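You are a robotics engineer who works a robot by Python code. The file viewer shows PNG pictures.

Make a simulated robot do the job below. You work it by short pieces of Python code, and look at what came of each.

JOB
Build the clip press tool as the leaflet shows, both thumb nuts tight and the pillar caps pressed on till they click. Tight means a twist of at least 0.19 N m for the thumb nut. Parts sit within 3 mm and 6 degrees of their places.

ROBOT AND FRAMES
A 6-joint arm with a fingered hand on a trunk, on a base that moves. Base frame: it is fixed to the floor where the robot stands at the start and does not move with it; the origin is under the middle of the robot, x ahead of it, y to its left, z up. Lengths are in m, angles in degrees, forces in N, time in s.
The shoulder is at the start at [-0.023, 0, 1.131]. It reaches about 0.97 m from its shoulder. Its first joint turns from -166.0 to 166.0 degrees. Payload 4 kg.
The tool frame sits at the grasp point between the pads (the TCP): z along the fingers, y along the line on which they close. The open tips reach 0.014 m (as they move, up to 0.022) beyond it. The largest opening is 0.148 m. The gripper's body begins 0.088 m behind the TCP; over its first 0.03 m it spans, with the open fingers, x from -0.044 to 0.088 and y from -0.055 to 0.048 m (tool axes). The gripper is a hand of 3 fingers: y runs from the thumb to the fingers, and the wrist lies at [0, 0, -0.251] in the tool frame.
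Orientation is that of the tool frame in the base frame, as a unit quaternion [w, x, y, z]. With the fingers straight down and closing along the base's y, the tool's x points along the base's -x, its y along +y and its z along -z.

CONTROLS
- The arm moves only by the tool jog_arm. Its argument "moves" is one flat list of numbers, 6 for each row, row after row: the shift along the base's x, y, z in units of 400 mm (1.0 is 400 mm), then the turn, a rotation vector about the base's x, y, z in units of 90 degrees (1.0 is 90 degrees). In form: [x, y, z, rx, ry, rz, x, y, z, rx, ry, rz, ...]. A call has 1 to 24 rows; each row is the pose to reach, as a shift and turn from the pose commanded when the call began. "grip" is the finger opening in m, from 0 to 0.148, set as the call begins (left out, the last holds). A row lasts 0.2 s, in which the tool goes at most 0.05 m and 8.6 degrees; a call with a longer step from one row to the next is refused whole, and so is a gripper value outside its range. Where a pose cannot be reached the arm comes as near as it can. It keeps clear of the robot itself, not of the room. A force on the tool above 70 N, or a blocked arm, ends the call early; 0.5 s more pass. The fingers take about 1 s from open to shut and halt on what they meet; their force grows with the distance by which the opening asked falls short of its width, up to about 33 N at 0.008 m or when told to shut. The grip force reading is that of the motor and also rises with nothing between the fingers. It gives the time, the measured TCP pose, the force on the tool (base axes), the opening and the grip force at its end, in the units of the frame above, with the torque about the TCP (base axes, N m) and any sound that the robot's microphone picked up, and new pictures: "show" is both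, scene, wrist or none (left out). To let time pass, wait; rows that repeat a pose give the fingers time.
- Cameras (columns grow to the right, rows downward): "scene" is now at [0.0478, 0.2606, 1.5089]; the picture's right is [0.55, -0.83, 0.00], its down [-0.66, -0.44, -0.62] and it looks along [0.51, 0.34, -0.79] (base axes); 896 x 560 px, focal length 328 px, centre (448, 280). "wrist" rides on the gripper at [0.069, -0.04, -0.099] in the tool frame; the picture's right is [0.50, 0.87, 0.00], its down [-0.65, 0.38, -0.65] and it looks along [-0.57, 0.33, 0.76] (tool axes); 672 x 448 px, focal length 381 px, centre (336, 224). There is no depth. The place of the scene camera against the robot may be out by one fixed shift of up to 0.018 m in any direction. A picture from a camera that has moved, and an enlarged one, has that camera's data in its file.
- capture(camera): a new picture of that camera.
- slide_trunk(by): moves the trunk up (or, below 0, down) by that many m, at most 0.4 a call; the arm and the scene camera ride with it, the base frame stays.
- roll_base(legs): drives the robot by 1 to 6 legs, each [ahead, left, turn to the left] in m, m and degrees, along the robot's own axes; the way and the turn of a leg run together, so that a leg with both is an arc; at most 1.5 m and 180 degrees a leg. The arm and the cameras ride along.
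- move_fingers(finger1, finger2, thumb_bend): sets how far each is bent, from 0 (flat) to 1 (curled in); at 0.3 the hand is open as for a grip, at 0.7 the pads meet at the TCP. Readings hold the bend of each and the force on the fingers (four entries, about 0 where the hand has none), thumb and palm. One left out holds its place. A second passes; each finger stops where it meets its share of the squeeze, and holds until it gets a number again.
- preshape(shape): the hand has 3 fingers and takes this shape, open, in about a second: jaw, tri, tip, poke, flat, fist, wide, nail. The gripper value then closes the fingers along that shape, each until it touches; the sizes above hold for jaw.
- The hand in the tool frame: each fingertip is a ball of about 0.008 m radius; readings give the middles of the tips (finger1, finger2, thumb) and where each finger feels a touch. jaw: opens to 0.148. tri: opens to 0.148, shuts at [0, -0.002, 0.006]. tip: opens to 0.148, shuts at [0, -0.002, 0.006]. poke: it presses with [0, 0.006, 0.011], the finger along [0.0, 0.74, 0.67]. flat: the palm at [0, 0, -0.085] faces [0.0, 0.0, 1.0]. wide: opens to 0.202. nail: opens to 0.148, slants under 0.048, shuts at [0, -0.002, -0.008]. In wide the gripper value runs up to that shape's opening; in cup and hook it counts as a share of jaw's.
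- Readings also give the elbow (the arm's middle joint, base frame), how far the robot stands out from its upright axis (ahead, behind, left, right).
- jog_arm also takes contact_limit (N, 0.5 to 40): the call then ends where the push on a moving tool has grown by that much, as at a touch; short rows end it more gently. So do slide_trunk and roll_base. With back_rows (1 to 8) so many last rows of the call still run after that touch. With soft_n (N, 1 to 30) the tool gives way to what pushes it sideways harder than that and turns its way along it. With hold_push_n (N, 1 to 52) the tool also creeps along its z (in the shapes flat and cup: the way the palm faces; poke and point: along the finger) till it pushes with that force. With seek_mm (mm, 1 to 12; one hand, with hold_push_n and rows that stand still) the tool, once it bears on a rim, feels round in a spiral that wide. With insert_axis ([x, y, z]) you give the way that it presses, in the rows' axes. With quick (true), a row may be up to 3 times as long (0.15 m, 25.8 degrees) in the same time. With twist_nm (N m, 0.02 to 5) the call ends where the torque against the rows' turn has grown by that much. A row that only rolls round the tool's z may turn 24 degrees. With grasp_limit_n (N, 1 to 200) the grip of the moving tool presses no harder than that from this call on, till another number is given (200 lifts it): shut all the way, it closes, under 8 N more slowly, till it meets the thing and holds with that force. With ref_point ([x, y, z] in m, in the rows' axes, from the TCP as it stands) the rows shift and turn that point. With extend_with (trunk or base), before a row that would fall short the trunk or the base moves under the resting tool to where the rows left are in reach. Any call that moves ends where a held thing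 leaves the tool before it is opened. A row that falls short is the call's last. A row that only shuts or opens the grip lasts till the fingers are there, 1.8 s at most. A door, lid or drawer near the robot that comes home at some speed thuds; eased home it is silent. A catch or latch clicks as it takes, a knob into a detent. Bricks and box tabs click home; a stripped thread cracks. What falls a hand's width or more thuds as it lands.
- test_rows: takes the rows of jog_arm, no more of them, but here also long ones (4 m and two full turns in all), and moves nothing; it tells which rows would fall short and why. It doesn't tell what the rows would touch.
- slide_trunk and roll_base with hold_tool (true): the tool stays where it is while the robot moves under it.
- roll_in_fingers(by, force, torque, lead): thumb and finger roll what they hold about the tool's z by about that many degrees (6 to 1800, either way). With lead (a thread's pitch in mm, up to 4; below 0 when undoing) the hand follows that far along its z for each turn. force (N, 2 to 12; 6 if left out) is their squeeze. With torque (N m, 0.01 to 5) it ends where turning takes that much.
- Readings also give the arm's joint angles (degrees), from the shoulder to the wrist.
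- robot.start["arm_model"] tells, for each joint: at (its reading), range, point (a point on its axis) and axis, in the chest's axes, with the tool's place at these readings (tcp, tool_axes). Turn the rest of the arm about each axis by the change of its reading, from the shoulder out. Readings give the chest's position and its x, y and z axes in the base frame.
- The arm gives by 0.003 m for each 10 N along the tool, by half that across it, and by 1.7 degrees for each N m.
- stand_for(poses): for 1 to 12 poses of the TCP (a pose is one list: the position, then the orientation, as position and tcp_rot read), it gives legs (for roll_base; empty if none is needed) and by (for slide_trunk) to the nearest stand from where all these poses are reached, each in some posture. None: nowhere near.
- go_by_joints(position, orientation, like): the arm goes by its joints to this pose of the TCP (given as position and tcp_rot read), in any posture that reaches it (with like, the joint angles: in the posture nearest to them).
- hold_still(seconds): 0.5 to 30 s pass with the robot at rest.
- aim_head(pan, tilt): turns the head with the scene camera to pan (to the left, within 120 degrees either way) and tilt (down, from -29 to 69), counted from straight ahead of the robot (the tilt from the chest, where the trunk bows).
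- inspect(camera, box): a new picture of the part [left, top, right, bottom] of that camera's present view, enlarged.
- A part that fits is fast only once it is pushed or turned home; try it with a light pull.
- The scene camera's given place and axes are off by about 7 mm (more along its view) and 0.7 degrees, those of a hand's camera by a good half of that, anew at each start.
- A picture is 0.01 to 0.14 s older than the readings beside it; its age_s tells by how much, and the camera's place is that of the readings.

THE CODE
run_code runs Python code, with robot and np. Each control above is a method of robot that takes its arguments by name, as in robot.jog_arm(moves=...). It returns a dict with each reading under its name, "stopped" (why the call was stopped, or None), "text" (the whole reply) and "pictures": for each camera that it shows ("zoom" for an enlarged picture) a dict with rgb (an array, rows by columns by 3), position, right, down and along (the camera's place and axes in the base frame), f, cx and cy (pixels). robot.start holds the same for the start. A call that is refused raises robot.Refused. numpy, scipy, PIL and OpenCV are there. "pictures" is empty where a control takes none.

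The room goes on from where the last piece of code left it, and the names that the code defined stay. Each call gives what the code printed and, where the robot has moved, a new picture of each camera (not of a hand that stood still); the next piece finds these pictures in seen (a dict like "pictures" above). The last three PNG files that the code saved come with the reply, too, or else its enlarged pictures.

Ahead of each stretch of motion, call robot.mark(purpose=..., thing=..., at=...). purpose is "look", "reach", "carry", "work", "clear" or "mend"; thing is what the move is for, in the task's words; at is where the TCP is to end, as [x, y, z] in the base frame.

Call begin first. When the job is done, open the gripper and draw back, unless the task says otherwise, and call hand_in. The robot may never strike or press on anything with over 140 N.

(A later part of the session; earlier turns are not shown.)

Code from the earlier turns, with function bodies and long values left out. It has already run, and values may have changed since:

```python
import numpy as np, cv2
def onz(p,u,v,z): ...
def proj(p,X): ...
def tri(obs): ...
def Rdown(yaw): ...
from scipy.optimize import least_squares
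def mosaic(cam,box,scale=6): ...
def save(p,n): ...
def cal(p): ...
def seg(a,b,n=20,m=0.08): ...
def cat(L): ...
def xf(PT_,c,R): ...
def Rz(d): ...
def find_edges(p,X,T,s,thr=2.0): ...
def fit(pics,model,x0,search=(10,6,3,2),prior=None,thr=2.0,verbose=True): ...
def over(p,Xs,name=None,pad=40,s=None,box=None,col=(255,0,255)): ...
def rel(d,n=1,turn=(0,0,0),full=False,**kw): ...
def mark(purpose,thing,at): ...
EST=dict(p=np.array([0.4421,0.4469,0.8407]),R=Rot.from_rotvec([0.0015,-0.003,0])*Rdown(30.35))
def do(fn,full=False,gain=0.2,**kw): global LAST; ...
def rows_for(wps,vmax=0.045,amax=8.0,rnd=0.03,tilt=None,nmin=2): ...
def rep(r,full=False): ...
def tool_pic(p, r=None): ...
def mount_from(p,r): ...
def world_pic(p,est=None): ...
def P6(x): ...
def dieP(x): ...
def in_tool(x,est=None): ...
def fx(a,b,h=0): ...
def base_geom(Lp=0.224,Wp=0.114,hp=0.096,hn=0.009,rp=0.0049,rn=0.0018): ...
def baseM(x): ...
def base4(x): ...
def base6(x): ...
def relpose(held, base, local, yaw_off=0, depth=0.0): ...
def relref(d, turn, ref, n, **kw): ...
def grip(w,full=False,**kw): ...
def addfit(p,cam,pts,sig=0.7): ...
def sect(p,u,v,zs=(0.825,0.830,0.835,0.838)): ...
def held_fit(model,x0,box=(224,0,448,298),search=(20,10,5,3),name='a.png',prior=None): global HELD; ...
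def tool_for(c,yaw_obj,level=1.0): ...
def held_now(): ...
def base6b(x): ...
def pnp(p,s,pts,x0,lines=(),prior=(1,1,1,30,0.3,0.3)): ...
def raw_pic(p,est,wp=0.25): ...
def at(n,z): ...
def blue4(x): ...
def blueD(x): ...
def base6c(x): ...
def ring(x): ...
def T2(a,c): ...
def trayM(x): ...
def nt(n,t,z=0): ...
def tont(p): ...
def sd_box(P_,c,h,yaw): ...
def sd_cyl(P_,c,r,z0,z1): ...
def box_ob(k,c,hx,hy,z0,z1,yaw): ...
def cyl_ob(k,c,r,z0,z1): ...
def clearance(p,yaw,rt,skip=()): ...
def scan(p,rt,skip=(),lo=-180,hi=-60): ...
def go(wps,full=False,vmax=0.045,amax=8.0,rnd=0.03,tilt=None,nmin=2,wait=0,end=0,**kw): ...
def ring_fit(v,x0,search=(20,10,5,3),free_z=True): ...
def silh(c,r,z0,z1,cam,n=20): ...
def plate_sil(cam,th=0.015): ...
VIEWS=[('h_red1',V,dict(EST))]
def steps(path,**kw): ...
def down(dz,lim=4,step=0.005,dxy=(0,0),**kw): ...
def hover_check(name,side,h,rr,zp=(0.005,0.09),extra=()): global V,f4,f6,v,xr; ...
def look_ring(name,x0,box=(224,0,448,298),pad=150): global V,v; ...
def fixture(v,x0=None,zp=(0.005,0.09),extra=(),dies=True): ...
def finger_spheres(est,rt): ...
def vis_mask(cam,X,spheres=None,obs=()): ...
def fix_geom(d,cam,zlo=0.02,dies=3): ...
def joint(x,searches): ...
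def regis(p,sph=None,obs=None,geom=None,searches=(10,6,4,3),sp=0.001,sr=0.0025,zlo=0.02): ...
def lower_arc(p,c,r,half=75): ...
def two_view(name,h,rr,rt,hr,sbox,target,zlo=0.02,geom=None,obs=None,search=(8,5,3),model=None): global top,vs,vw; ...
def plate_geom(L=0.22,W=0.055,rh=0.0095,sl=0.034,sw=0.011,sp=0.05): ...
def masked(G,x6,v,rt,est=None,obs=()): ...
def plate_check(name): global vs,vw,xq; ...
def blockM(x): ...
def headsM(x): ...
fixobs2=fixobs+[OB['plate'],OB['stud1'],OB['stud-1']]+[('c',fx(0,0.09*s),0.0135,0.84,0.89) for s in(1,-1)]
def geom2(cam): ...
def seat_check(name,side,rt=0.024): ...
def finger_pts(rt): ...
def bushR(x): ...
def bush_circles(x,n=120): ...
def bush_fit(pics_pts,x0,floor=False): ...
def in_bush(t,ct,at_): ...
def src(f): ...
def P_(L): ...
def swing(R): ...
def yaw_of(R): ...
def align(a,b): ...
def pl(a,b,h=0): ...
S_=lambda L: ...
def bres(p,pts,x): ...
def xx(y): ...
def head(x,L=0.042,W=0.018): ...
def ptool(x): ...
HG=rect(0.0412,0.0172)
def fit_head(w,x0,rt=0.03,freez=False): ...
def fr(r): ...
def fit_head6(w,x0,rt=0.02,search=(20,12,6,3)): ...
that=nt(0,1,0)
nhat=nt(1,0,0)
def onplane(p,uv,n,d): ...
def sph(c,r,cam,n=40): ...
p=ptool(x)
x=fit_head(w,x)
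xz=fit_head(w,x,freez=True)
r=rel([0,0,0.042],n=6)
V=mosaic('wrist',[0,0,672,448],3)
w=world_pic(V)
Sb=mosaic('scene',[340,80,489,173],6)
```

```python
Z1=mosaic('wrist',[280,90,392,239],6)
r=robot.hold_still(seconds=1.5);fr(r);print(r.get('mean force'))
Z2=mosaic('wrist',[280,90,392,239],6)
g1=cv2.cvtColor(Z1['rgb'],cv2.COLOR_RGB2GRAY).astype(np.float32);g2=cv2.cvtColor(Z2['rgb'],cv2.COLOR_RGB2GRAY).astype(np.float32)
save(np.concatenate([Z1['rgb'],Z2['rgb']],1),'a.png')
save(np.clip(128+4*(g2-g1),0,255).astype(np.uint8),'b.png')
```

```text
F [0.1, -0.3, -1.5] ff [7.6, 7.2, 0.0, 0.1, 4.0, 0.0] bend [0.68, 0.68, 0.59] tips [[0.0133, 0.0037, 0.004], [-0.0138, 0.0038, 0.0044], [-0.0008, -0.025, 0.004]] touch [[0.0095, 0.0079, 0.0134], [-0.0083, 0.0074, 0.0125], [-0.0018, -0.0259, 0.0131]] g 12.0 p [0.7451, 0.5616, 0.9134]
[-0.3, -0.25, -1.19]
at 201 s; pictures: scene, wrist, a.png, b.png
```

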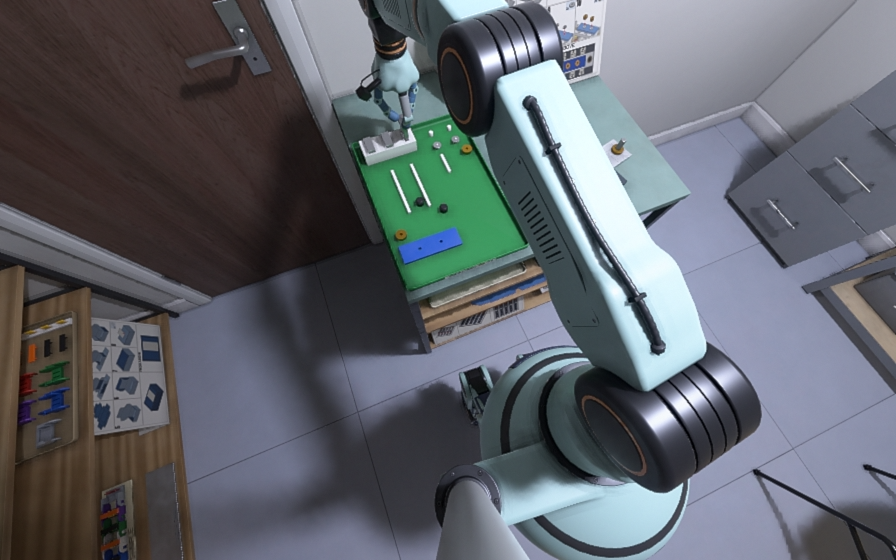

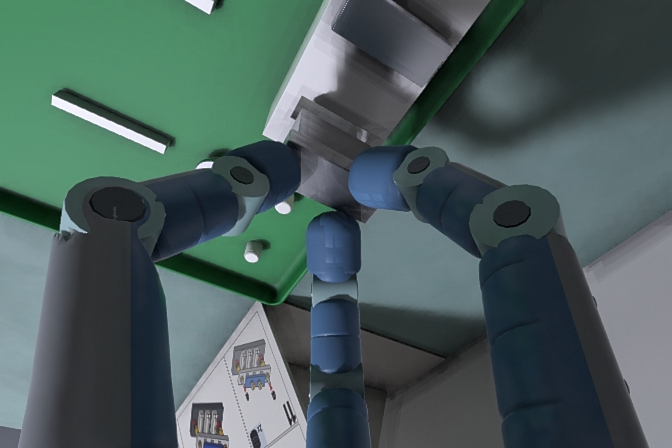

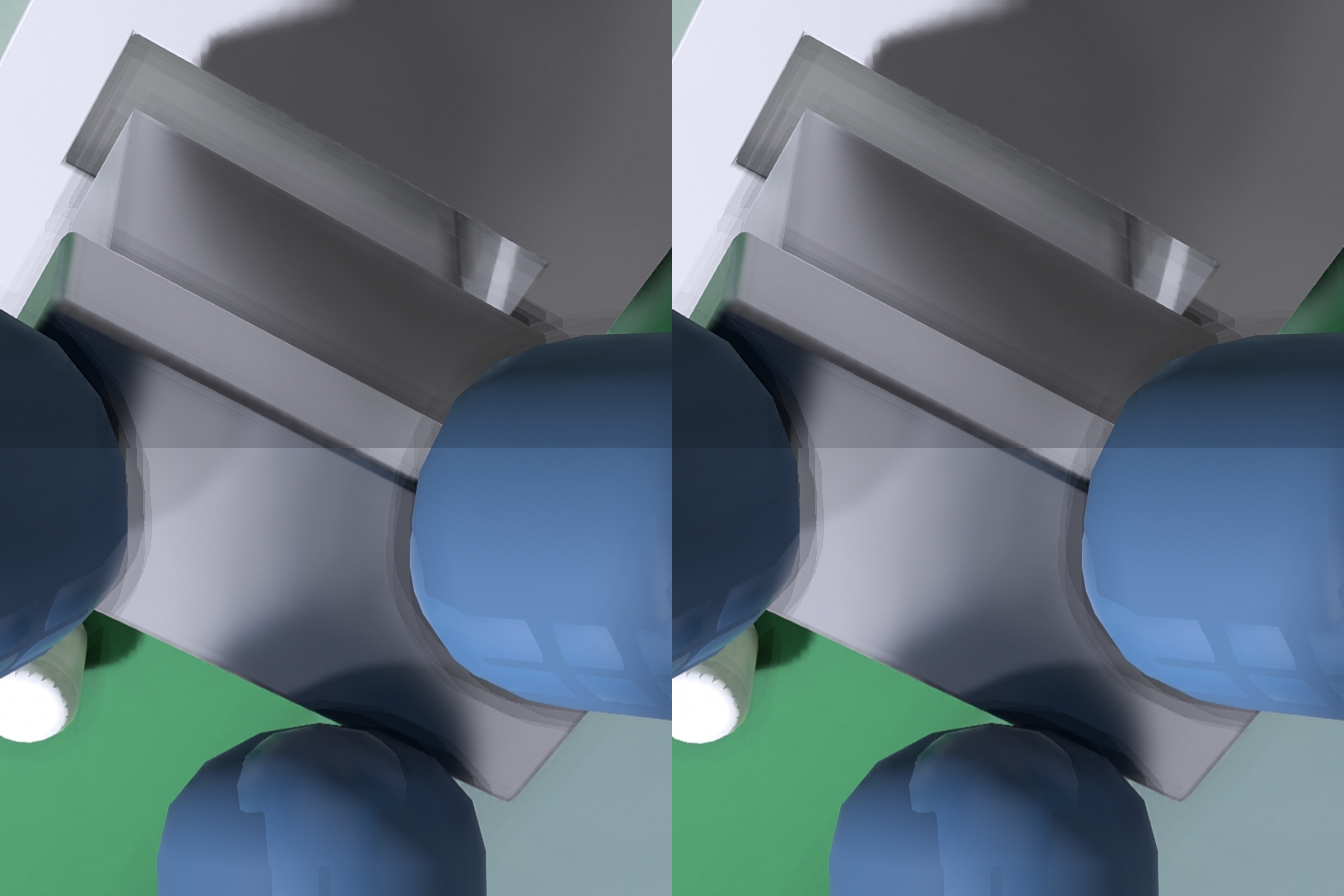

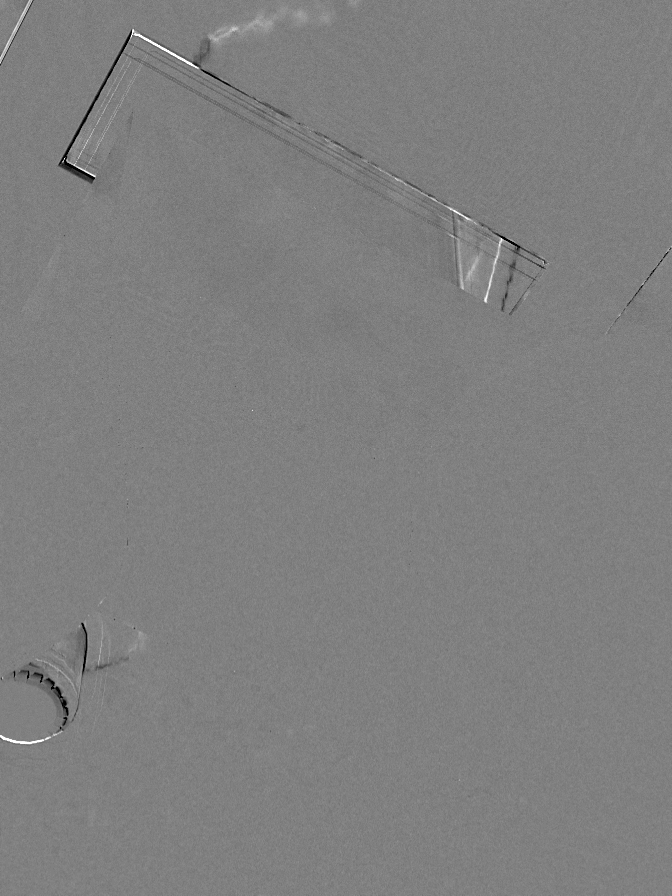

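```python
wz=world_pic(Z2)
def punch_fit(p,pts,lines,x0,Lb=None,extra=None):
    def res(y):
        c,R=P6(y[:6]);L=y[6] if Lb is None else Lb
        W=lambda a:R.apply(np.array([a[0],a[1],(-8-L*1000) if a[2] is None else a[2]])/1000)+c
        o=[]
        for a,q in pts: o+=list(proj(p,W(a))-q)
        for a,b,q in lines:
            A_,B_=proj(p,np.array([W(a),W(b)]));t=(B_-A_)/np.linalg.norm(B_-A_);d=np.array(q)-A_;o.append(t[0]*d[1]-t[1]*d[0])
        if extra is not None:
            for a,q in extra[1]: o+=list((proj(extra[0],W(a))+y[7:9]-q)*3)
        return np.r_[o,(y[6]-0.03)/0.01,y[7:9]/20]
    so=least_squares(res,np.r_[x0,0.03,0,0],x_scale=[.001]*3+[1]*3+[.001,1,1]);print('res',np.round(so.fun,1));return so.x
N=None
pts=[((-17,5,N),(134,110)),((-20.8,8.8,-7.8),(71,232)),((20.8,-8.8,-0.2),(508,801))]
lines=[((-17,5,N),(17,5,N),(490,314)),((-17,5,N),(-17,-5,N),(96,177)),((-17,5,N),(-17,5,-8),(110,245)),
 ((-21,9,-7.6),(21,9,-7.6),(110,250)),((-21,9,-7.6),(21,9,-7.6),(440,425)),((-21,9,-7.6),(-21,-9,-7.6),(20,312)),
 ((-21,-8.8,-.2),(21,-8.8,-.2),(95,611)),((-21,-8.8,-.2),(21,-8.8,-.2),(335,722)),((20.8,9,-.2),(20.8,-9,-.2),(586,713)),
 ((-21,8.7,-.2),(21,8.7,-.2),(160,365)),((-21,8.7,-.2),(21,8.7,-.2),(412,487))]
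sb=cal(Sb);Q=lambda u,v:(240+u/3,180+v/3)
ex=(sb,[((-17,5,N),Q(450,515)),((-17,-5,N),Q(521,493)),((-21,9,-7.8),Q(407,379)),((-21,-9,-7.8),Q(532,340)),((20.8,8.8,0),Q(338,85))])
y=punch_fit(wz,pts,lines,np.r_[0.7385,0.562,0.902,7.5,0,0],extra=ex);print(y,in_tool(y[:6])[0])
y2=punch_fit(wz,pts,lines,np.r_[0.7385,0.562,0.902,7.5,0,0]);print(y2,in_tool(y2[:6])[0])
def punch_geom(L=0.03):
    s=lambda a,b,n:seg(np.array(a)/1000,np.array(b)/1000,n);z=-8-L*1000
    return cat([s((-21,-8.8,-.2),(21,-8.8,-.2),20),s((20.8,9,-.2),(20.8,-9,-.2),8),s((-21,9,-7.6),(21,9,-7.6),20),s((-21,9,-7.6),(-21,-9,-7.6),8),
                s((-17,5,z),(17,5,z),16),s((-17,5,z),(-17,-5,z),6),s((-17,5,z),(-17,5,-14),8)])
over(wz,[xf(punch_geom(y[6]),*P6(y[:6]))[0]],'a.png',box=[0,0,672,896],s=1)
```

```text
res [  0.8  -5.9   4.9   1.1  -7.9   3.5   3.1  -5.4   3.2  -0.2  -6.4   2.7   2.7  -2.1   0.9   6.7  -5.    2.8  -8.8   3.6  -4.9   5.   -2.9  13.6   2.9 -25.
  13.7  -0.4   0.3   0. ]
[0.7395 0.5624 0.9041 5.2126 1.5305 1.3178 0.0262 5.6081 0.8123] [ 0.0011 -0.0047  0.0092]
res [-1.   2.2 -0.7  0.3 -0.7 -0.   2.1 -1.4  0.6 -1.6 -2.  -0.7  2.8  1.5  2.6  4.2 -3.2 -0.6  0.   0. ]
[0.7391 0.5629 0.9048 6.2528 2.409  1.2982 0.0242 0.     0.    ] [ 0.0017 -0.005   0.0085]
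at 201 s; pictures: a.png
```

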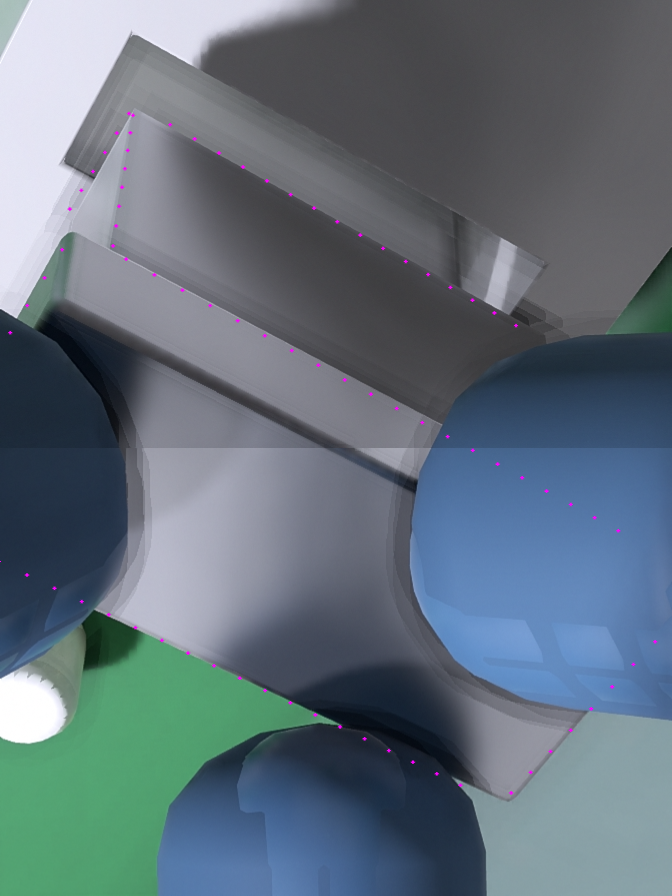

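```python
Sb=mosaic('scene',[340,80,489,173],6);sb=cal(Sb)
save(cv2.resize(Sb['rgb'][270:390,345:435],None,fx=9,fy=9,interpolation=cv2.INTER_CUBIC),'a.png')
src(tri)
save(cv2.resize(Z2['rgb'][0:380,0:300],None,fx=3,fy=3,interpolation=cv2.INTER_CUBIC),'b.png')
```

```text
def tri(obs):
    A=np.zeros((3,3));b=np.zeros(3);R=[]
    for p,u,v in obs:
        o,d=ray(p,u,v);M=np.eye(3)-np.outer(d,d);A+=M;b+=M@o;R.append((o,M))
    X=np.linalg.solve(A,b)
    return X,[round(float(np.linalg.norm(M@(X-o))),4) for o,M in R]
at 201 s; pictures: a.png, b.png
```

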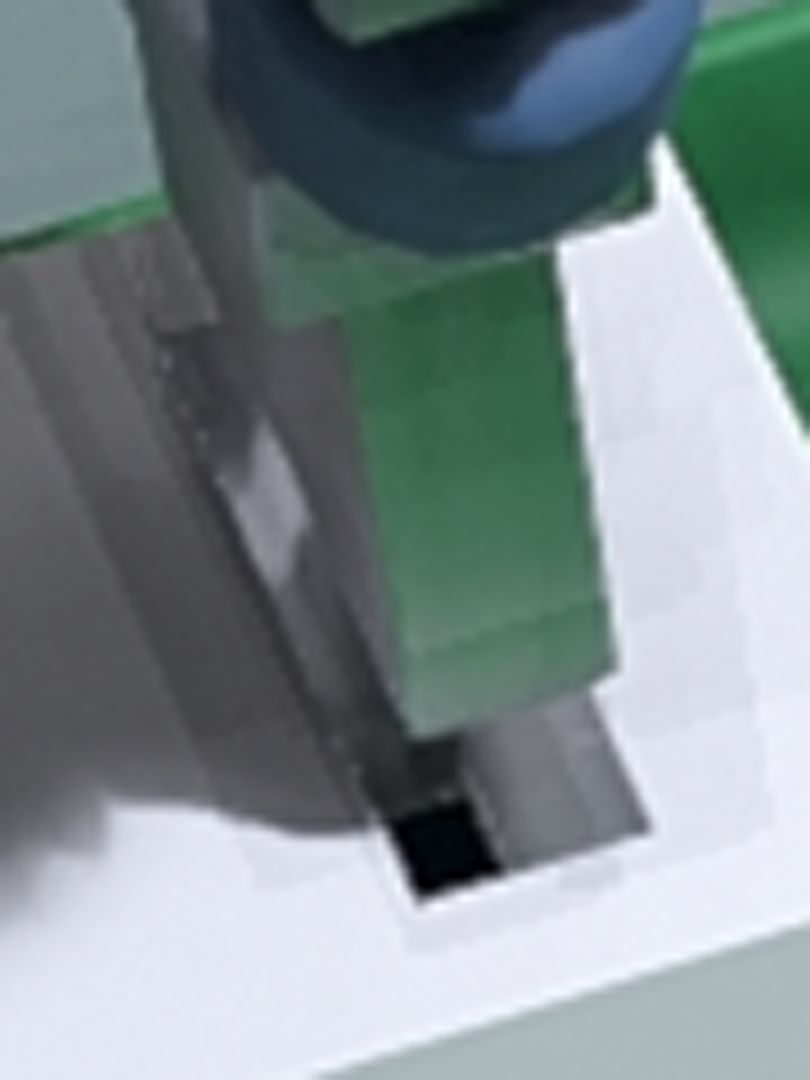

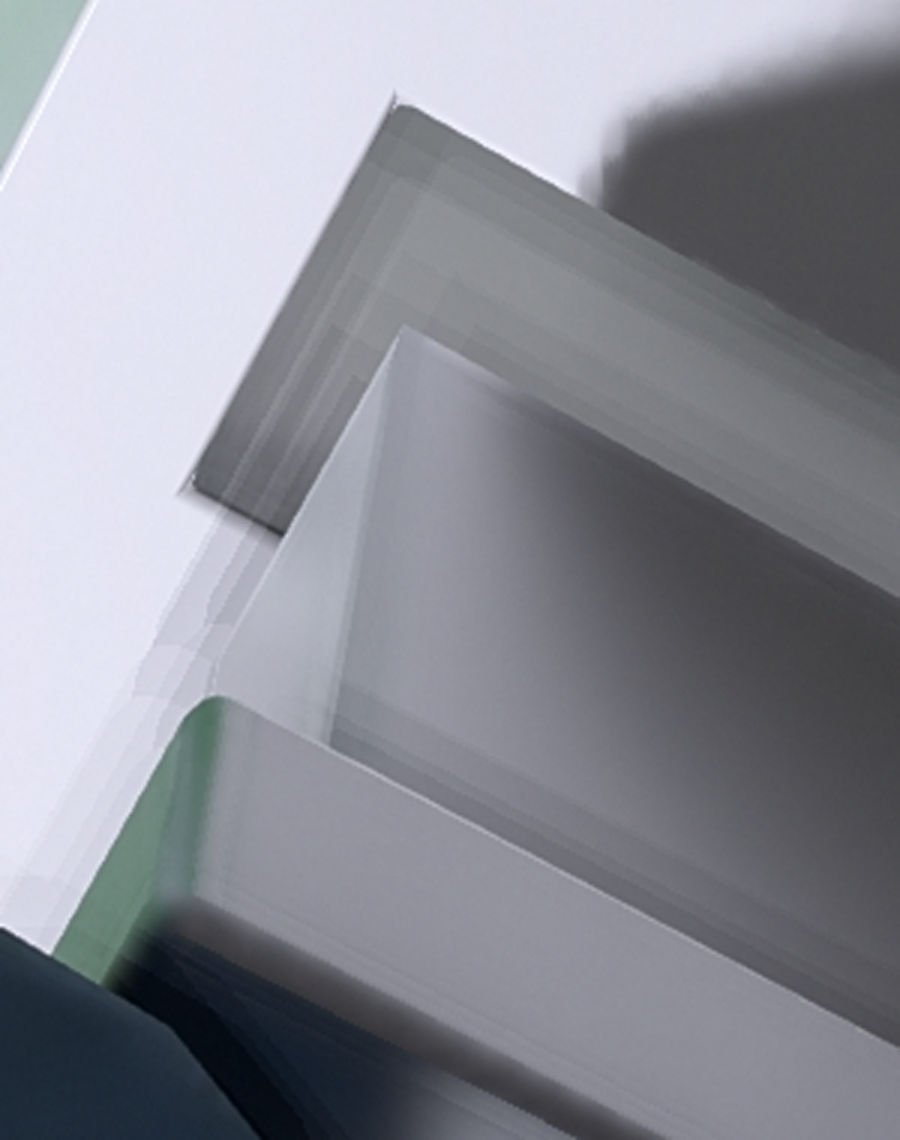

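```python
Sq=lambda u,v:np.array([345+u/9,270+v/9])
PT={'slotNL':((400/3,103/3),Sq(418,906)),'slotNR':((190/3,485/3),Sq(653,831)),'slotFL':((547,263),Sq(155,330)),
    'tipNL':((403/3,327/3),Sq(418,737)),'hbNL':((212/3,684/3),Sq(276,331)),'htNL':((165/3,905/3),Sq(255,178))}
def sh(d):
    q=dict(sb);q['cx']=sb['cx']+d[0];q['cy']=sb['cy']+d[1];return q
# scene shift so that the slot corners meet the wrist rays on the block's top
D=np.mean([PT[k][1]-proj(sb,onz(wz,*PT[k][0],0.858)) for k in('slotNL','slotNR','slotFL')],0);print(D,[PT[k][1]-proj(sb,onz(wz,*PT[k][0],0.858)) for k in('slotNL','slotNR','slotFL')])
s2=sh(D);W3={}
for k,(a,b) in PT.items():
    X,er=tri([(wz,*a),(s2,*b)]);W3[k]=X;print(k,np.round(Rz(-7.45).apply(X-W3['slotNL'])*1000,2),er,'tool',np.round(EST['R'].inv().apply(X-EST['p'])*1000,1))
```

```text
[-0.1963 -1.6318] [array([-0.1025, -0.9581]), array([-0.0861, -1.2598]), array([-0.4004, -2.6775])]
slotNL [0. 0. 0.] [0.0001, 0.0001] tool [  7.1 -22.8  55.6]
slotNR [ -0.06 -11.23   0.14] [0.0, 0.0] tool [ -4.2 -23.   55.5]
slotFL [34.99  0.29  0.99] [0.0001, 0.0001] tool [ 7.1 12.1 54.6]
tipNL [ 1.48 -1.46  8.03] [0.0, 0.0] tool [  5.6 -21.4  47.6]
hbNL [-2.47  2.89 36.68] [0.0, 0.0] tool [  9.9 -25.3  18.9]
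htNL [-2.46  2.73 45.03] [0.0, 0.0] tool [  9.8 -25.3  10.6]
at 201 s; pictures: none, as the robot has not moved
```

```python
tz=tool_pic(Z2);ez=np.array([0,0,1.])
for nm,z,L in(('head top right',0.0108,[(95,611),(335,722),(508,801)]),('head bottom left',0.0184,[(110,250),(440,425)]),('tip left',0.0476,[(134.3,109),(490,314)]),('slot left',0.0555,[(133,34),(547,263)]),('far end',0.0108,[(586,713),(512,799)])):
    P=np.array([onplane(tz,q,ez,z) for q in L])*1000;d=P[-1]-P[0];print(nm,np.round(P[:,:2],2).tolist(),'angle from +y toward +x %.2f'%np.degrees(np.arctan2(d[0],d[1])))
save(Z2,'a.png')
```

```text
head top right [[-8.34, -14.02], [-8.5, 3.09], [-8.54, 16.25]] angle from +y toward +x -0.38
head bottom left [[10.08, -22.79], [9.71, -0.06]] angle from +y toward +x -0.94
tip left [[5.58, -21.38], [4.6, 8.33]] angle from +y toward +x -1.91
slot left [[7.05, -22.87], [6.9, 12.4]] angle from +y toward +x -0.25
far end [[0.22, 16.49], [-8.26, 16.39]] angle from +y toward +x -90.71
at 201 s; pictures: a.png
```

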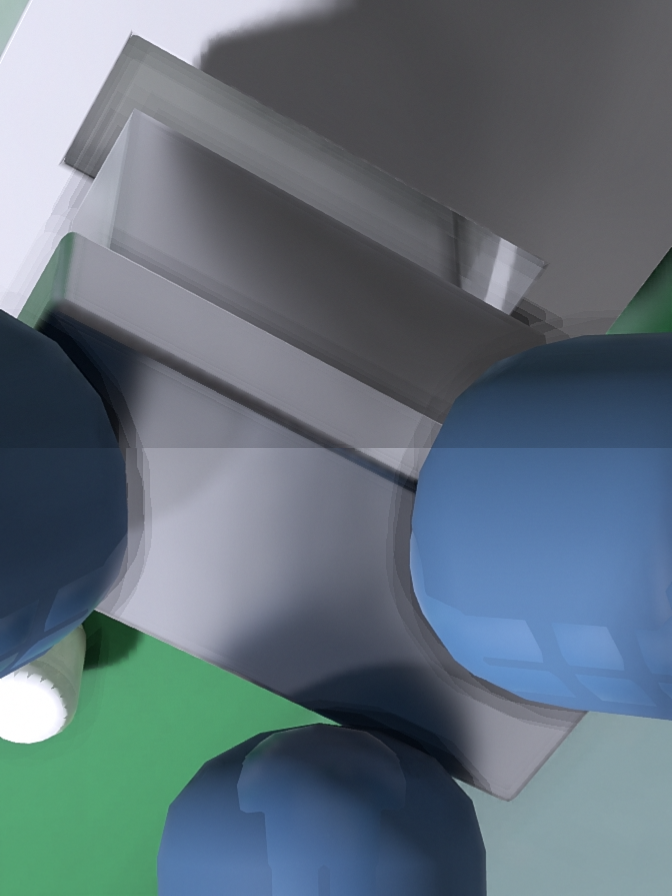

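```python
TIP=np.array([0.0008,-0.0047,0.0476])
ywf=21.45-90+0.5
def slot(b): return pl(0,b,0)
pt=slot(-0.05)+[0,0,0.004]-Rdown(ywf).apply(TIP);print(pt)
r=go([(EST['p']+[0,0,0.06],yaw_of(EST['R'])),(pt+[0.035,0.02,0.045],ywf),(pt+[0,0,0.015],ywf),(pt,ywf)],vmax=0.036);fr(r)
V=mosaic('wrist',[0,0,672,448],3);e=dict(EST);w=world_pic(V);VIEWS.append(('p0slot',V,e))
Z=mosaic('wrist',[280,90,392,239],6)
save(np.concatenate([Z2['rgb'],Z['rgb']],1),'a.png')
Sx=mosaic('scene',[530,105,679,198],6);save(Sx,'b.png')
```

```text
[0.5238 0.1543 0.9541]
t 204.5 p [0.5231 0.1549 0.9552] yaw -68.08 zax [-0.0056 -0.0011] F [0.1, 0.0, -0.8] T [0.01, -0.02, 0.05] w 0.0298 g 11.8 stop None
    {'touch': [[0.009, 0.0066, 0.0128], [-0.01, 0.0072, 0.0131], [-0.0018, -0.0262, 0.0131]]}
    meas-est mm [-0.7  0.6  1.1] deg [-0.06  0.32 -0.03]
   F [0.1, 0.0, -0.8] ff [7.3, 7.2, 0.0, 0.0, 3.6, 0.0] bend [0.68, 0.68, 0.59] tips [[0.0133, 0.0037, 0.004], [-0.0138, 0.0038, 0.0044], [0.0003, -0.024, 0.0047]] touch [[0.009, 0.0066, 0.0128], [-0.01, 0.0072, 0.0131], [-0.0018, -0.0262, 0.0131]] g 11.8 p [0.5231, 0.1549, 0.9552]
at 204 s; pictures: scene, wrist, a.png, b.png
```

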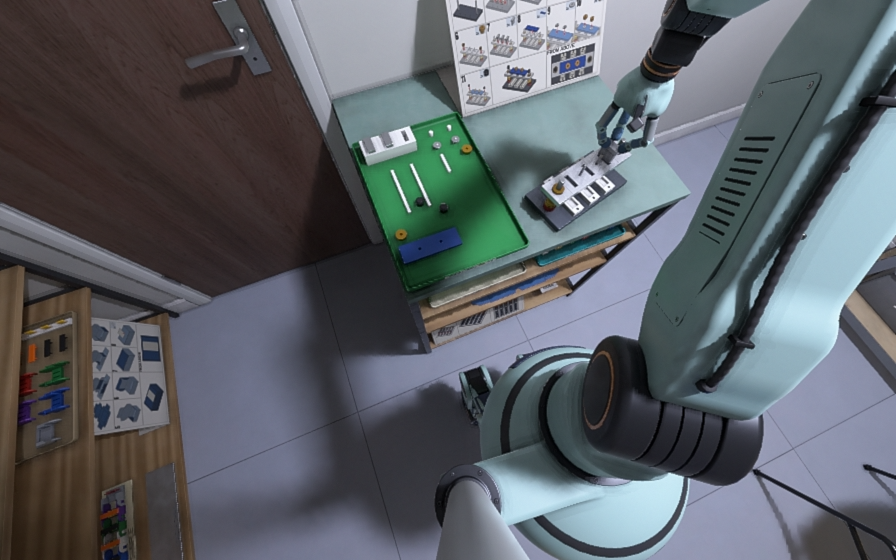

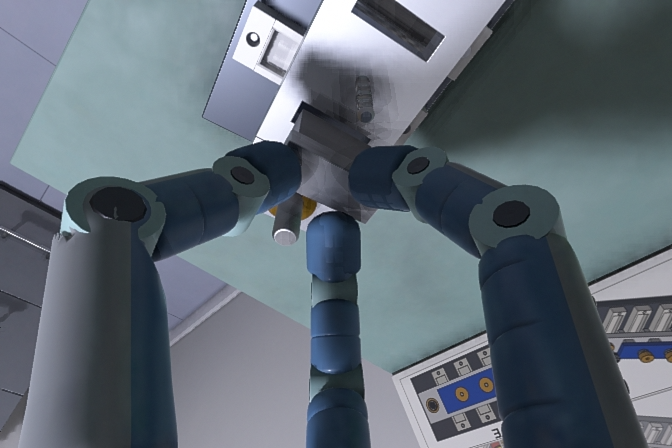

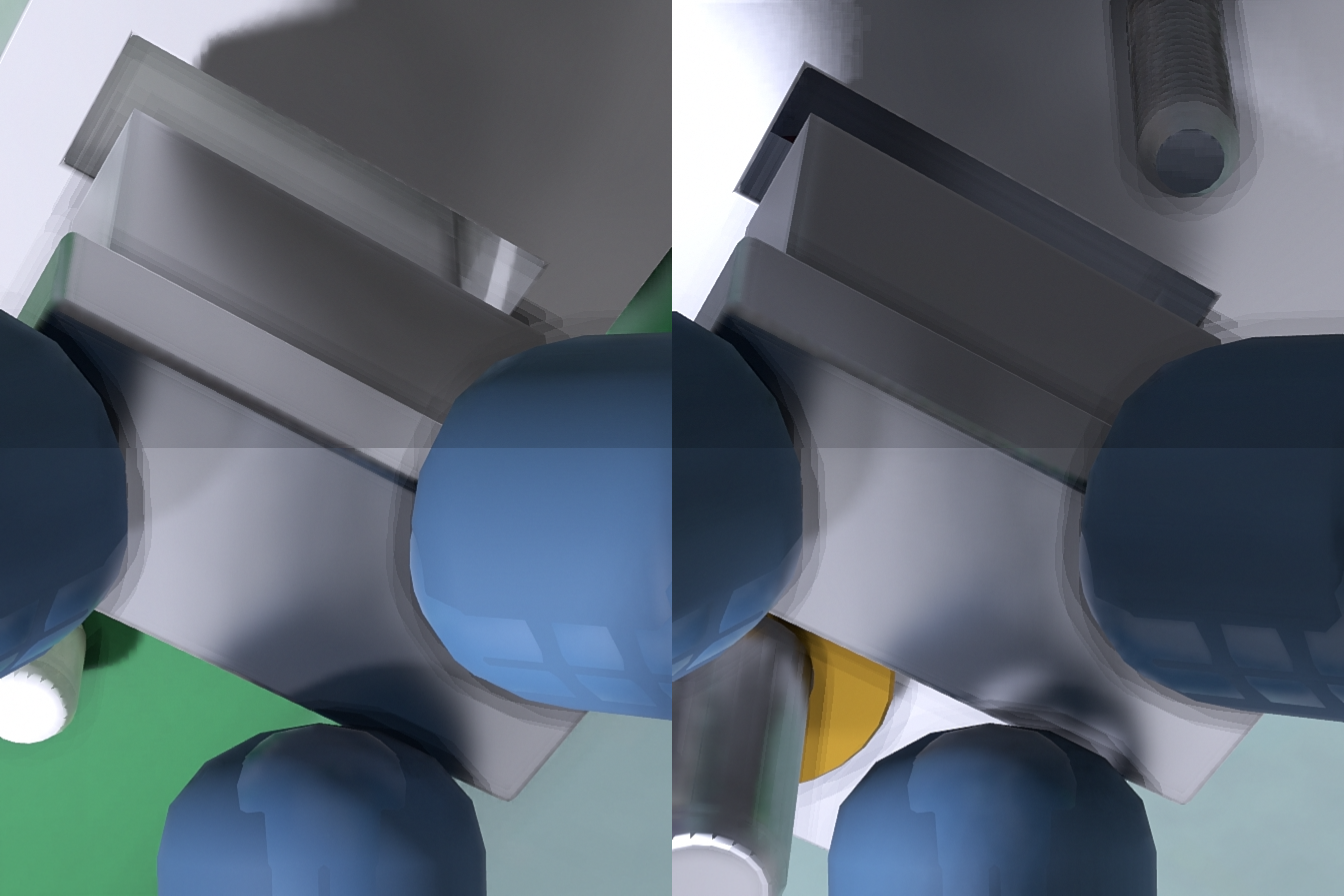

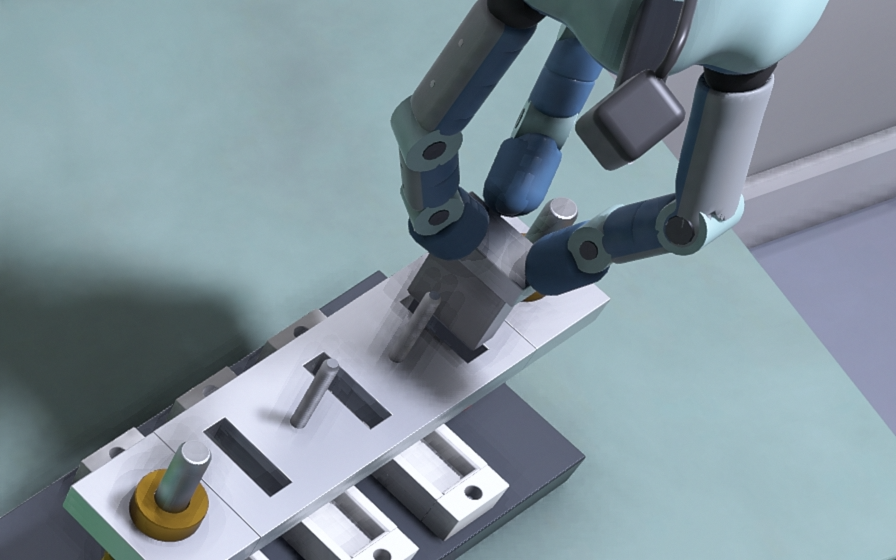

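```python
def plate_height(V,e,rt=0.02,obs=()):
    w=world_pic(V,e)
    pb=('b',e['p']+e['R'].apply([0.0008,-0.0045,0.029]),np.array([0.022,0.010,0.019]),yaw_of(e['R'])+90)
    vw=regis(w,finger_spheres(e,rt),fixobs2+[pb]+list(obs),geom=geom2(w['position']),searches=(12,6,4,3))
    return vw,vw['position']-w['position']
vw,dsh=plate_height(V,e)
over(vw,[vw['X']],'a.png',box=[500,0,1600,700],s=1)
tz=tool_pic(Z);zs=e['p'][2]+dsh[2]-0.9025;print('plate z in tool',zs)
def slot_off(tz,zs,NL,NR,FL,tipNL,ztip=0.0476):
    A_,B_,C_=[onplane(tz,q,ez,zs) for q in(NL,NR,FL)];T_=onplane(tz,tipNL,ez,ztip)
    d=C_-A_;ang=np.degrees(np.arctan2(d[0],d[1]));c=(B_+C_)/2
    tc=T_+np.array([-0.00475,0.0167,0])
    print('slot %.1f x %.1f'%(np.linalg.norm(d)*1000,np.linalg.norm(B_-A_)*1000),'ang %.2f'%ang,'centre',np.round(c*1000,2),'tip centre',np.round(tc*1000,2))
    return c-tc
for z_ in(zs-0.001,zs,zs+0.001): print(slot_off(tz,z_,(134,63),(63,190),(548,296),(138,113))*1000)
```

```text
regis n 184 med 0.69 shift mm [ 0.4 -0.   0.7] rot mrad [ 0.9 -0.8 -2.6]
plate z in tool 0.05251028628521737
slot 35.0 x 11.1 ang -0.92 centre [ 1.01 -4.97 51.51] tip centre [ 0.7  -4.33 47.6 ]
[ 0.3111 -0.6465  3.9103]
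slot 35.2 x 11.2 ang -0.92 centre [ 0.55 -4.73 52.51] tip centre [ 0.7  -4.33 47.6 ]
[-0.1492 -0.4042  4.9103]
slot 35.4 x 11.3 ang -0.92 centre [ 0.09 -4.49 53.51] tip centre [ 0.7  -4.33 47.6 ]
[-0.6095 -0.162   5.9103]
at 204 s; pictures: a.png
```

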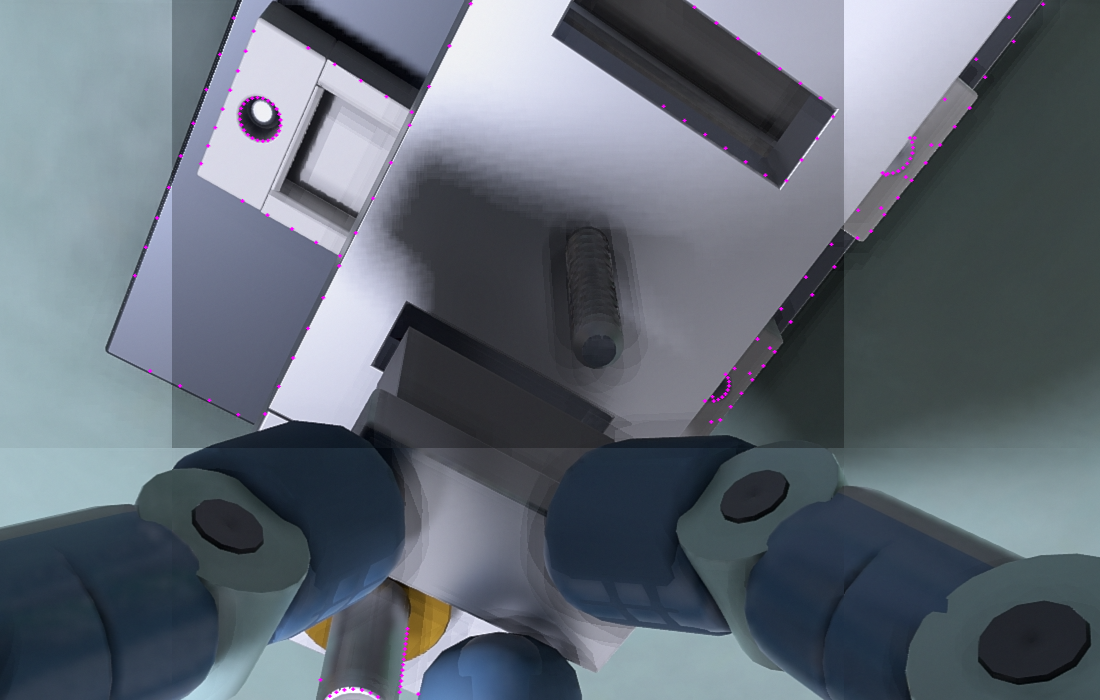

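```python
d=EST['R'].apply([-0.0001,-0.0004,0])
r=down(0.0335,lim=3,step=0.004,dxy=d[:2]);fr(r)
Z=mosaic('wrist',[280,90,392,239],6);save(Z,'a.png')
Sx=mosaic('scene',[530,105,679,198],6);save(cv2.resize(Sx['rgb'][150:450,300:650],None,fx=2.5,fy=2.5,interpolation=cv2.INTER_CUBIC),'b.png')
```

```text
t 207.1 p [0.5239 0.1539 0.9209] yaw -68.08 zax [-0.0056 -0.0011] F [0.2, 0.4, 0.3] T [0.0, -0.01, -0.02] w 0.0297 g 11.9 stop stopped in row 9: the force on the tool changed by as much as was asked; the commanded pose now lies on the row's line, as far along as the tool got
    {'touch': [[0.0091, 0.0067, 0.0132], [-0.0089, 0.0073, 0.0136], [-0.0011, -0.025, 0.0125]]}
    tips [[0.0133, 0.0037, 0.004], [-0.0138, 0.0038, 0.0044], [0.0003, -0.024, 0.0047]] ff [7.5, 7.3, 0.0, 0.0, 3.6, 0.1] bend [0.68, 0.68, 0.59] J [30.0, 33.0, 0.0, 97.4, 5.0, 43.6, -55.3]
    went 33.4 of 33.5 mm
   F [0.2, 0.4, 0.3] ff [7.5, 7.3, 0.0, 0.0, 3.6, 0.1] bend [0.68, 0.68, 0.59] tips [[0.0133, 0.0037, 0.004], [-0.0138, 0.0038, 0.0044], [0.0003, -0.024, 0.0047]] touch [[0.0091, 0.0067, 0.0132], [-0.0089, 0.0073, 0.0136], [-0.0011, -0.025, 0.0125]] g 11.9 p [0.5239, 0.1539, 0.9209]
at 207 s; pictures: scene, wrist, a.png, b.png
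```

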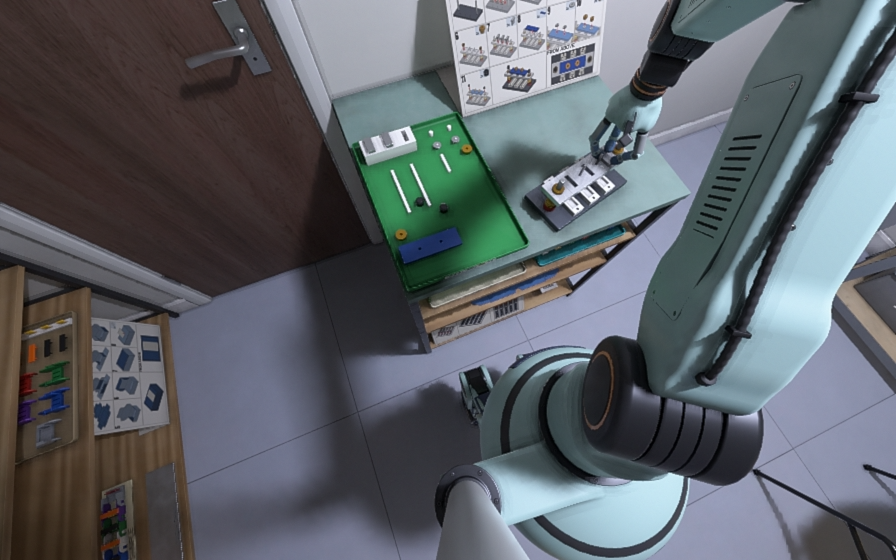

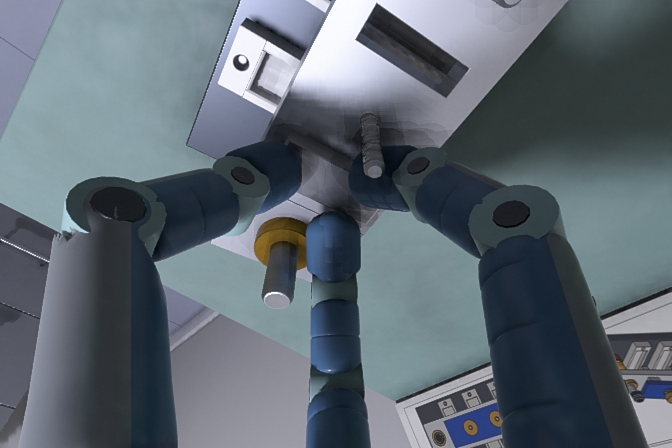

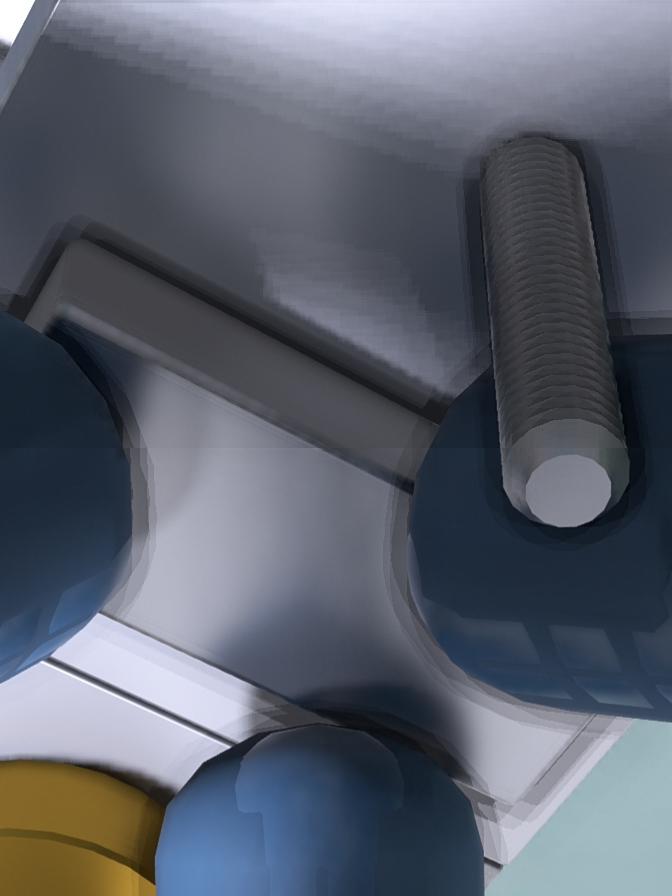

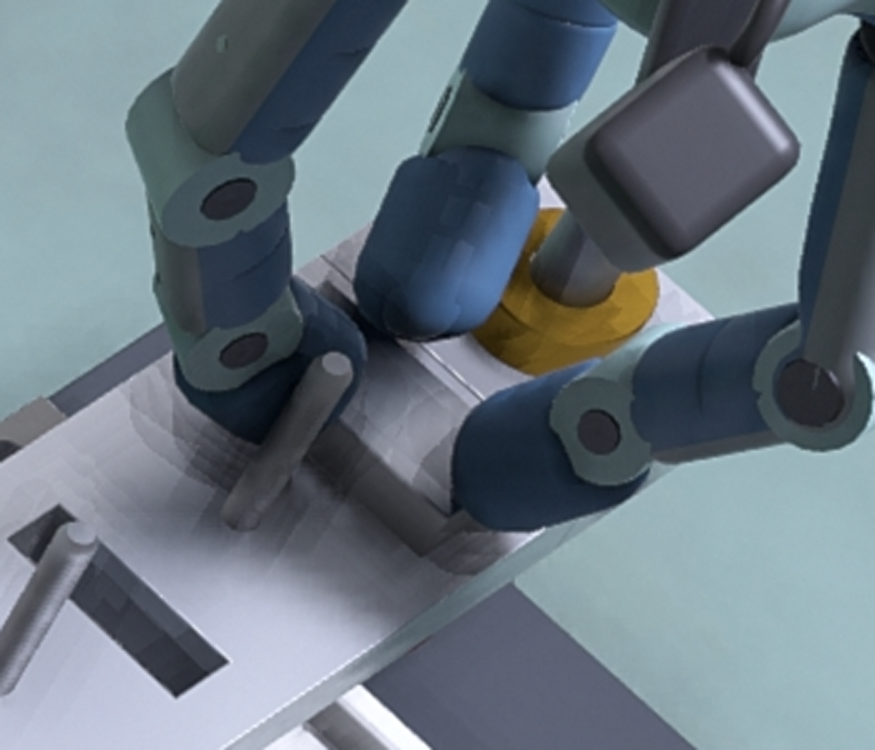

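```python
mark('clear','T punch in the right slot',EST['p']+[0,0,0.05])
r=robot.move_fingers(finger1=0.62,finger2=0.62,thumb_bend=0.53);fr(r)
ok_=r['fingertips'][0][0]>0.018 and r['fingertips'][1][0]<-0.018 and r['fingertips'][2][1]<-0.034
def hover_punch(i):
    global V,w,x
    x=np.r_[np.array([0.7385,0.5621,0.867])+0.045*i*that,7.5];p=ptool(x)
    mark('reach','T punch',np.r_[p[:2],0.8713])
    r=go([(np.r_[EST['p'][:2],0.985],yaw_of(EST['R'])),(np.r_[p[:2]+[-0.015,-0.03],0.945],-82.5),(np.r_[p[:2],0.892],-82.5)]);fr(r)
    V=mosaic('wrist',[0,0,672,448],3);w=world_pic(V);VIEWS.append(('p%dhover'%i,V,dict(EST)))
    x=fit_head(w,x);xz=fit_head(w,x,freez=True);print(x,xz,ptool(np.r_[x[:3],7.5])-EST['p'],EST['p'])
    over(w,[xf(HG,*P6(np.r_[x,0,0]))[0]],'a.png',pad=250)
if ok_: hover_punch(1)
```

```text
F [-0.7, -0.2, -0.5] ff [0.0, 0.0, 0.0, 0.0, 0.0, 0.0] bend [0.62, 0.62, 0.53] tips [[0.0194, 0.0108, 0.0055], [-0.0202, 0.0114, 0.0055], [0.0003, -0.0388, 0.0054]] touch None g 0.0 p [0.5238, 0.1539, 0.9209]
t 211.6 p [0.7368 0.6055 0.8915] yaw -82.46 zax [0.0013 0.0015] F [0.0, 0.0, 0.6] T [-0.03, -0.02, 0.01] w 0.0393 g 0.1 stop None
    meas-est mm [-1.6 -0.8 -0.5] deg [ 0.09 -0.08  0.04]
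   F [0.0, 0.0, 0.6] ff [0.0, 0.0, 0.0, 0.1, 0.1, 0.0] bend [0.62, 0.62, 0.53] tips [[0.0194, 0.0108, 0.0055], [-0.0202, 0.0114, 0.0055], [0.0003, -0.0388, 0.0054]] touch None g 0.1 p [0.7368, 0.6055, 0.8915]
  fit med 0.31 px, inl 37/45
  fit med 0.82 px, inl 22/45
[0.7329 0.6069 0.867  7.6197] [0.7321 0.6095 0.8716 9.2379] [ 0.0005  0.0003 -0.0249] [0.7381 0.6061 0.8919]
at 212 s; pictures: scene, wrist, a.png
```

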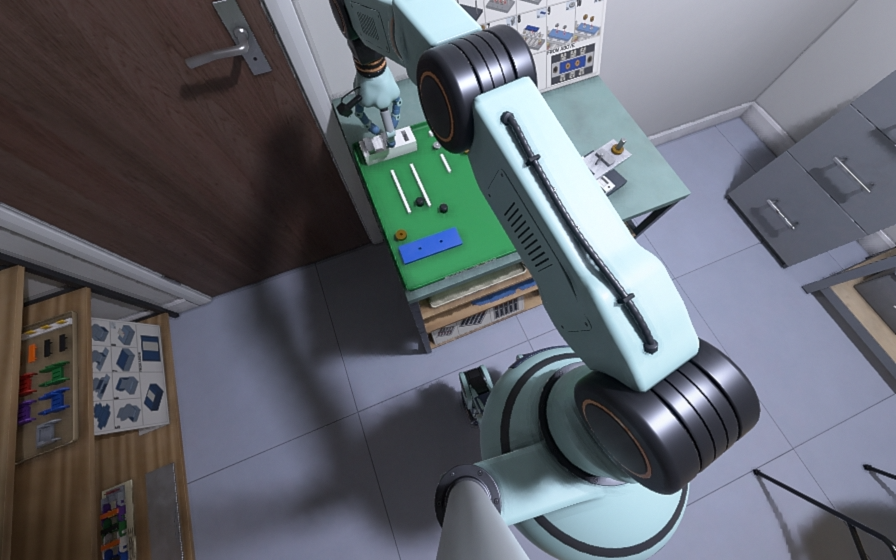

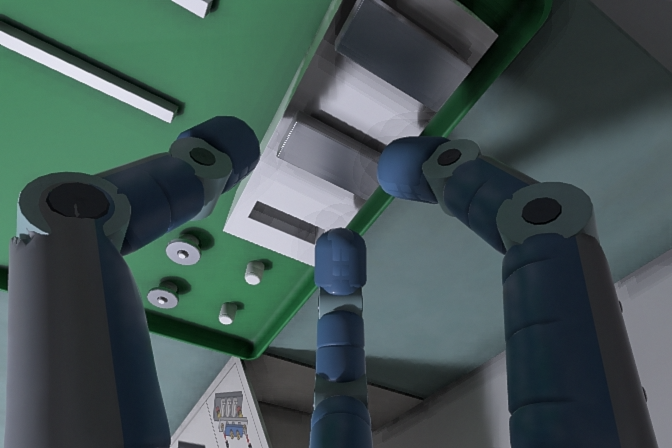

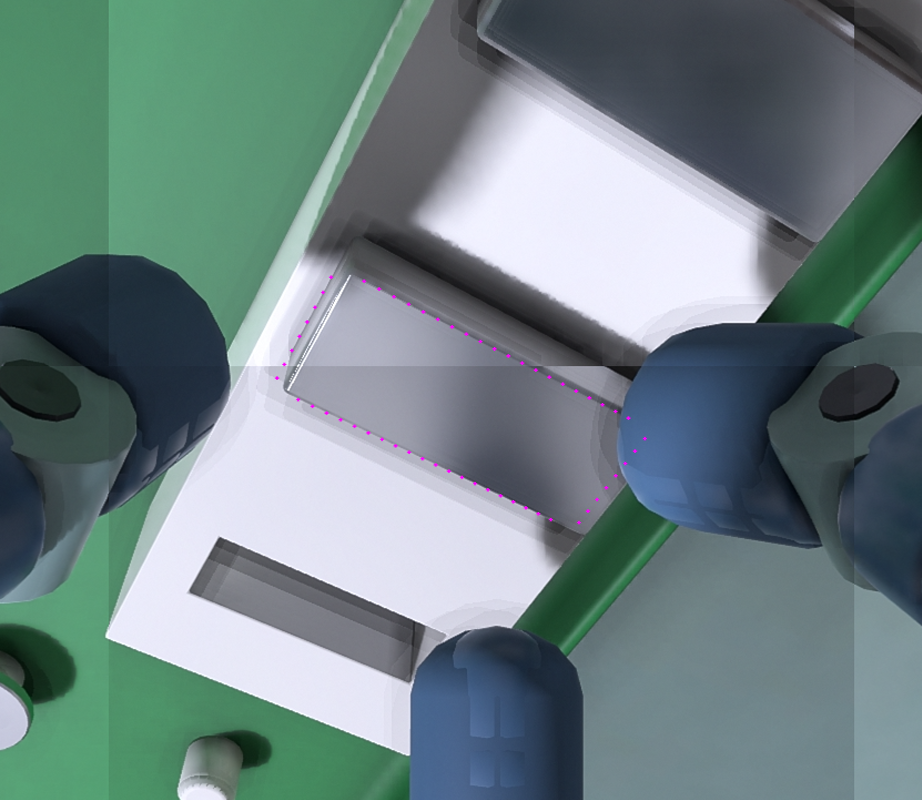

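```python
def fit_head(w,x0,rt=0.03,freez=False):
    md=masked(HG,x0,w,rt)
    if freez: return fit([w],lambda q:md(q),x0,search=(6,4,3))
    best=None
    for dn in(-0.002,0,0.002):
        s0=x0[:3]+dn*nhat
        q=fit([w],lambda q:md(np.r_[q[0],q[1],x0[2],q[2]]),[s0[0],s0[1],x0[3]],search=(10,6,4,3),verbose=False)
        X_,T_=md(np.r_[q[0],q[1],x0[2],q[2]]);E_,N_,ok=find_edges(w,X_,T_,3);sc=((np.abs(((proj(w,X_)-E_)*N_).sum(1))<1.2)&ok).sum()
        print('   start',dn,np.round(q,4),sc,len(X_))
        if best is None or sc>best[0]: best=(sc,q)
    q=best[1];return np.r_[q[:2],x0[2],q[2]]
x=fit_head(w,x);d=ptool(np.r_[x[:3],7.5])-EST['p'];print(x,d)
over(w,[xf(HG,*P6(np.r_[x,0,0]))[0]],'a.png',pad=150)
```

```text
start -0.002 [0.7304 0.6066 7.6618] 37 45
   start 0 [0.7329 0.6069 7.6197] 37 45
   start 0.002 [0.7347 0.6071 7.6144] 41 45
[0.7347 0.6071 0.867  7.6144] [ 0.0024  0.0006 -0.0249]
at 212 s; pictures: a.png
```

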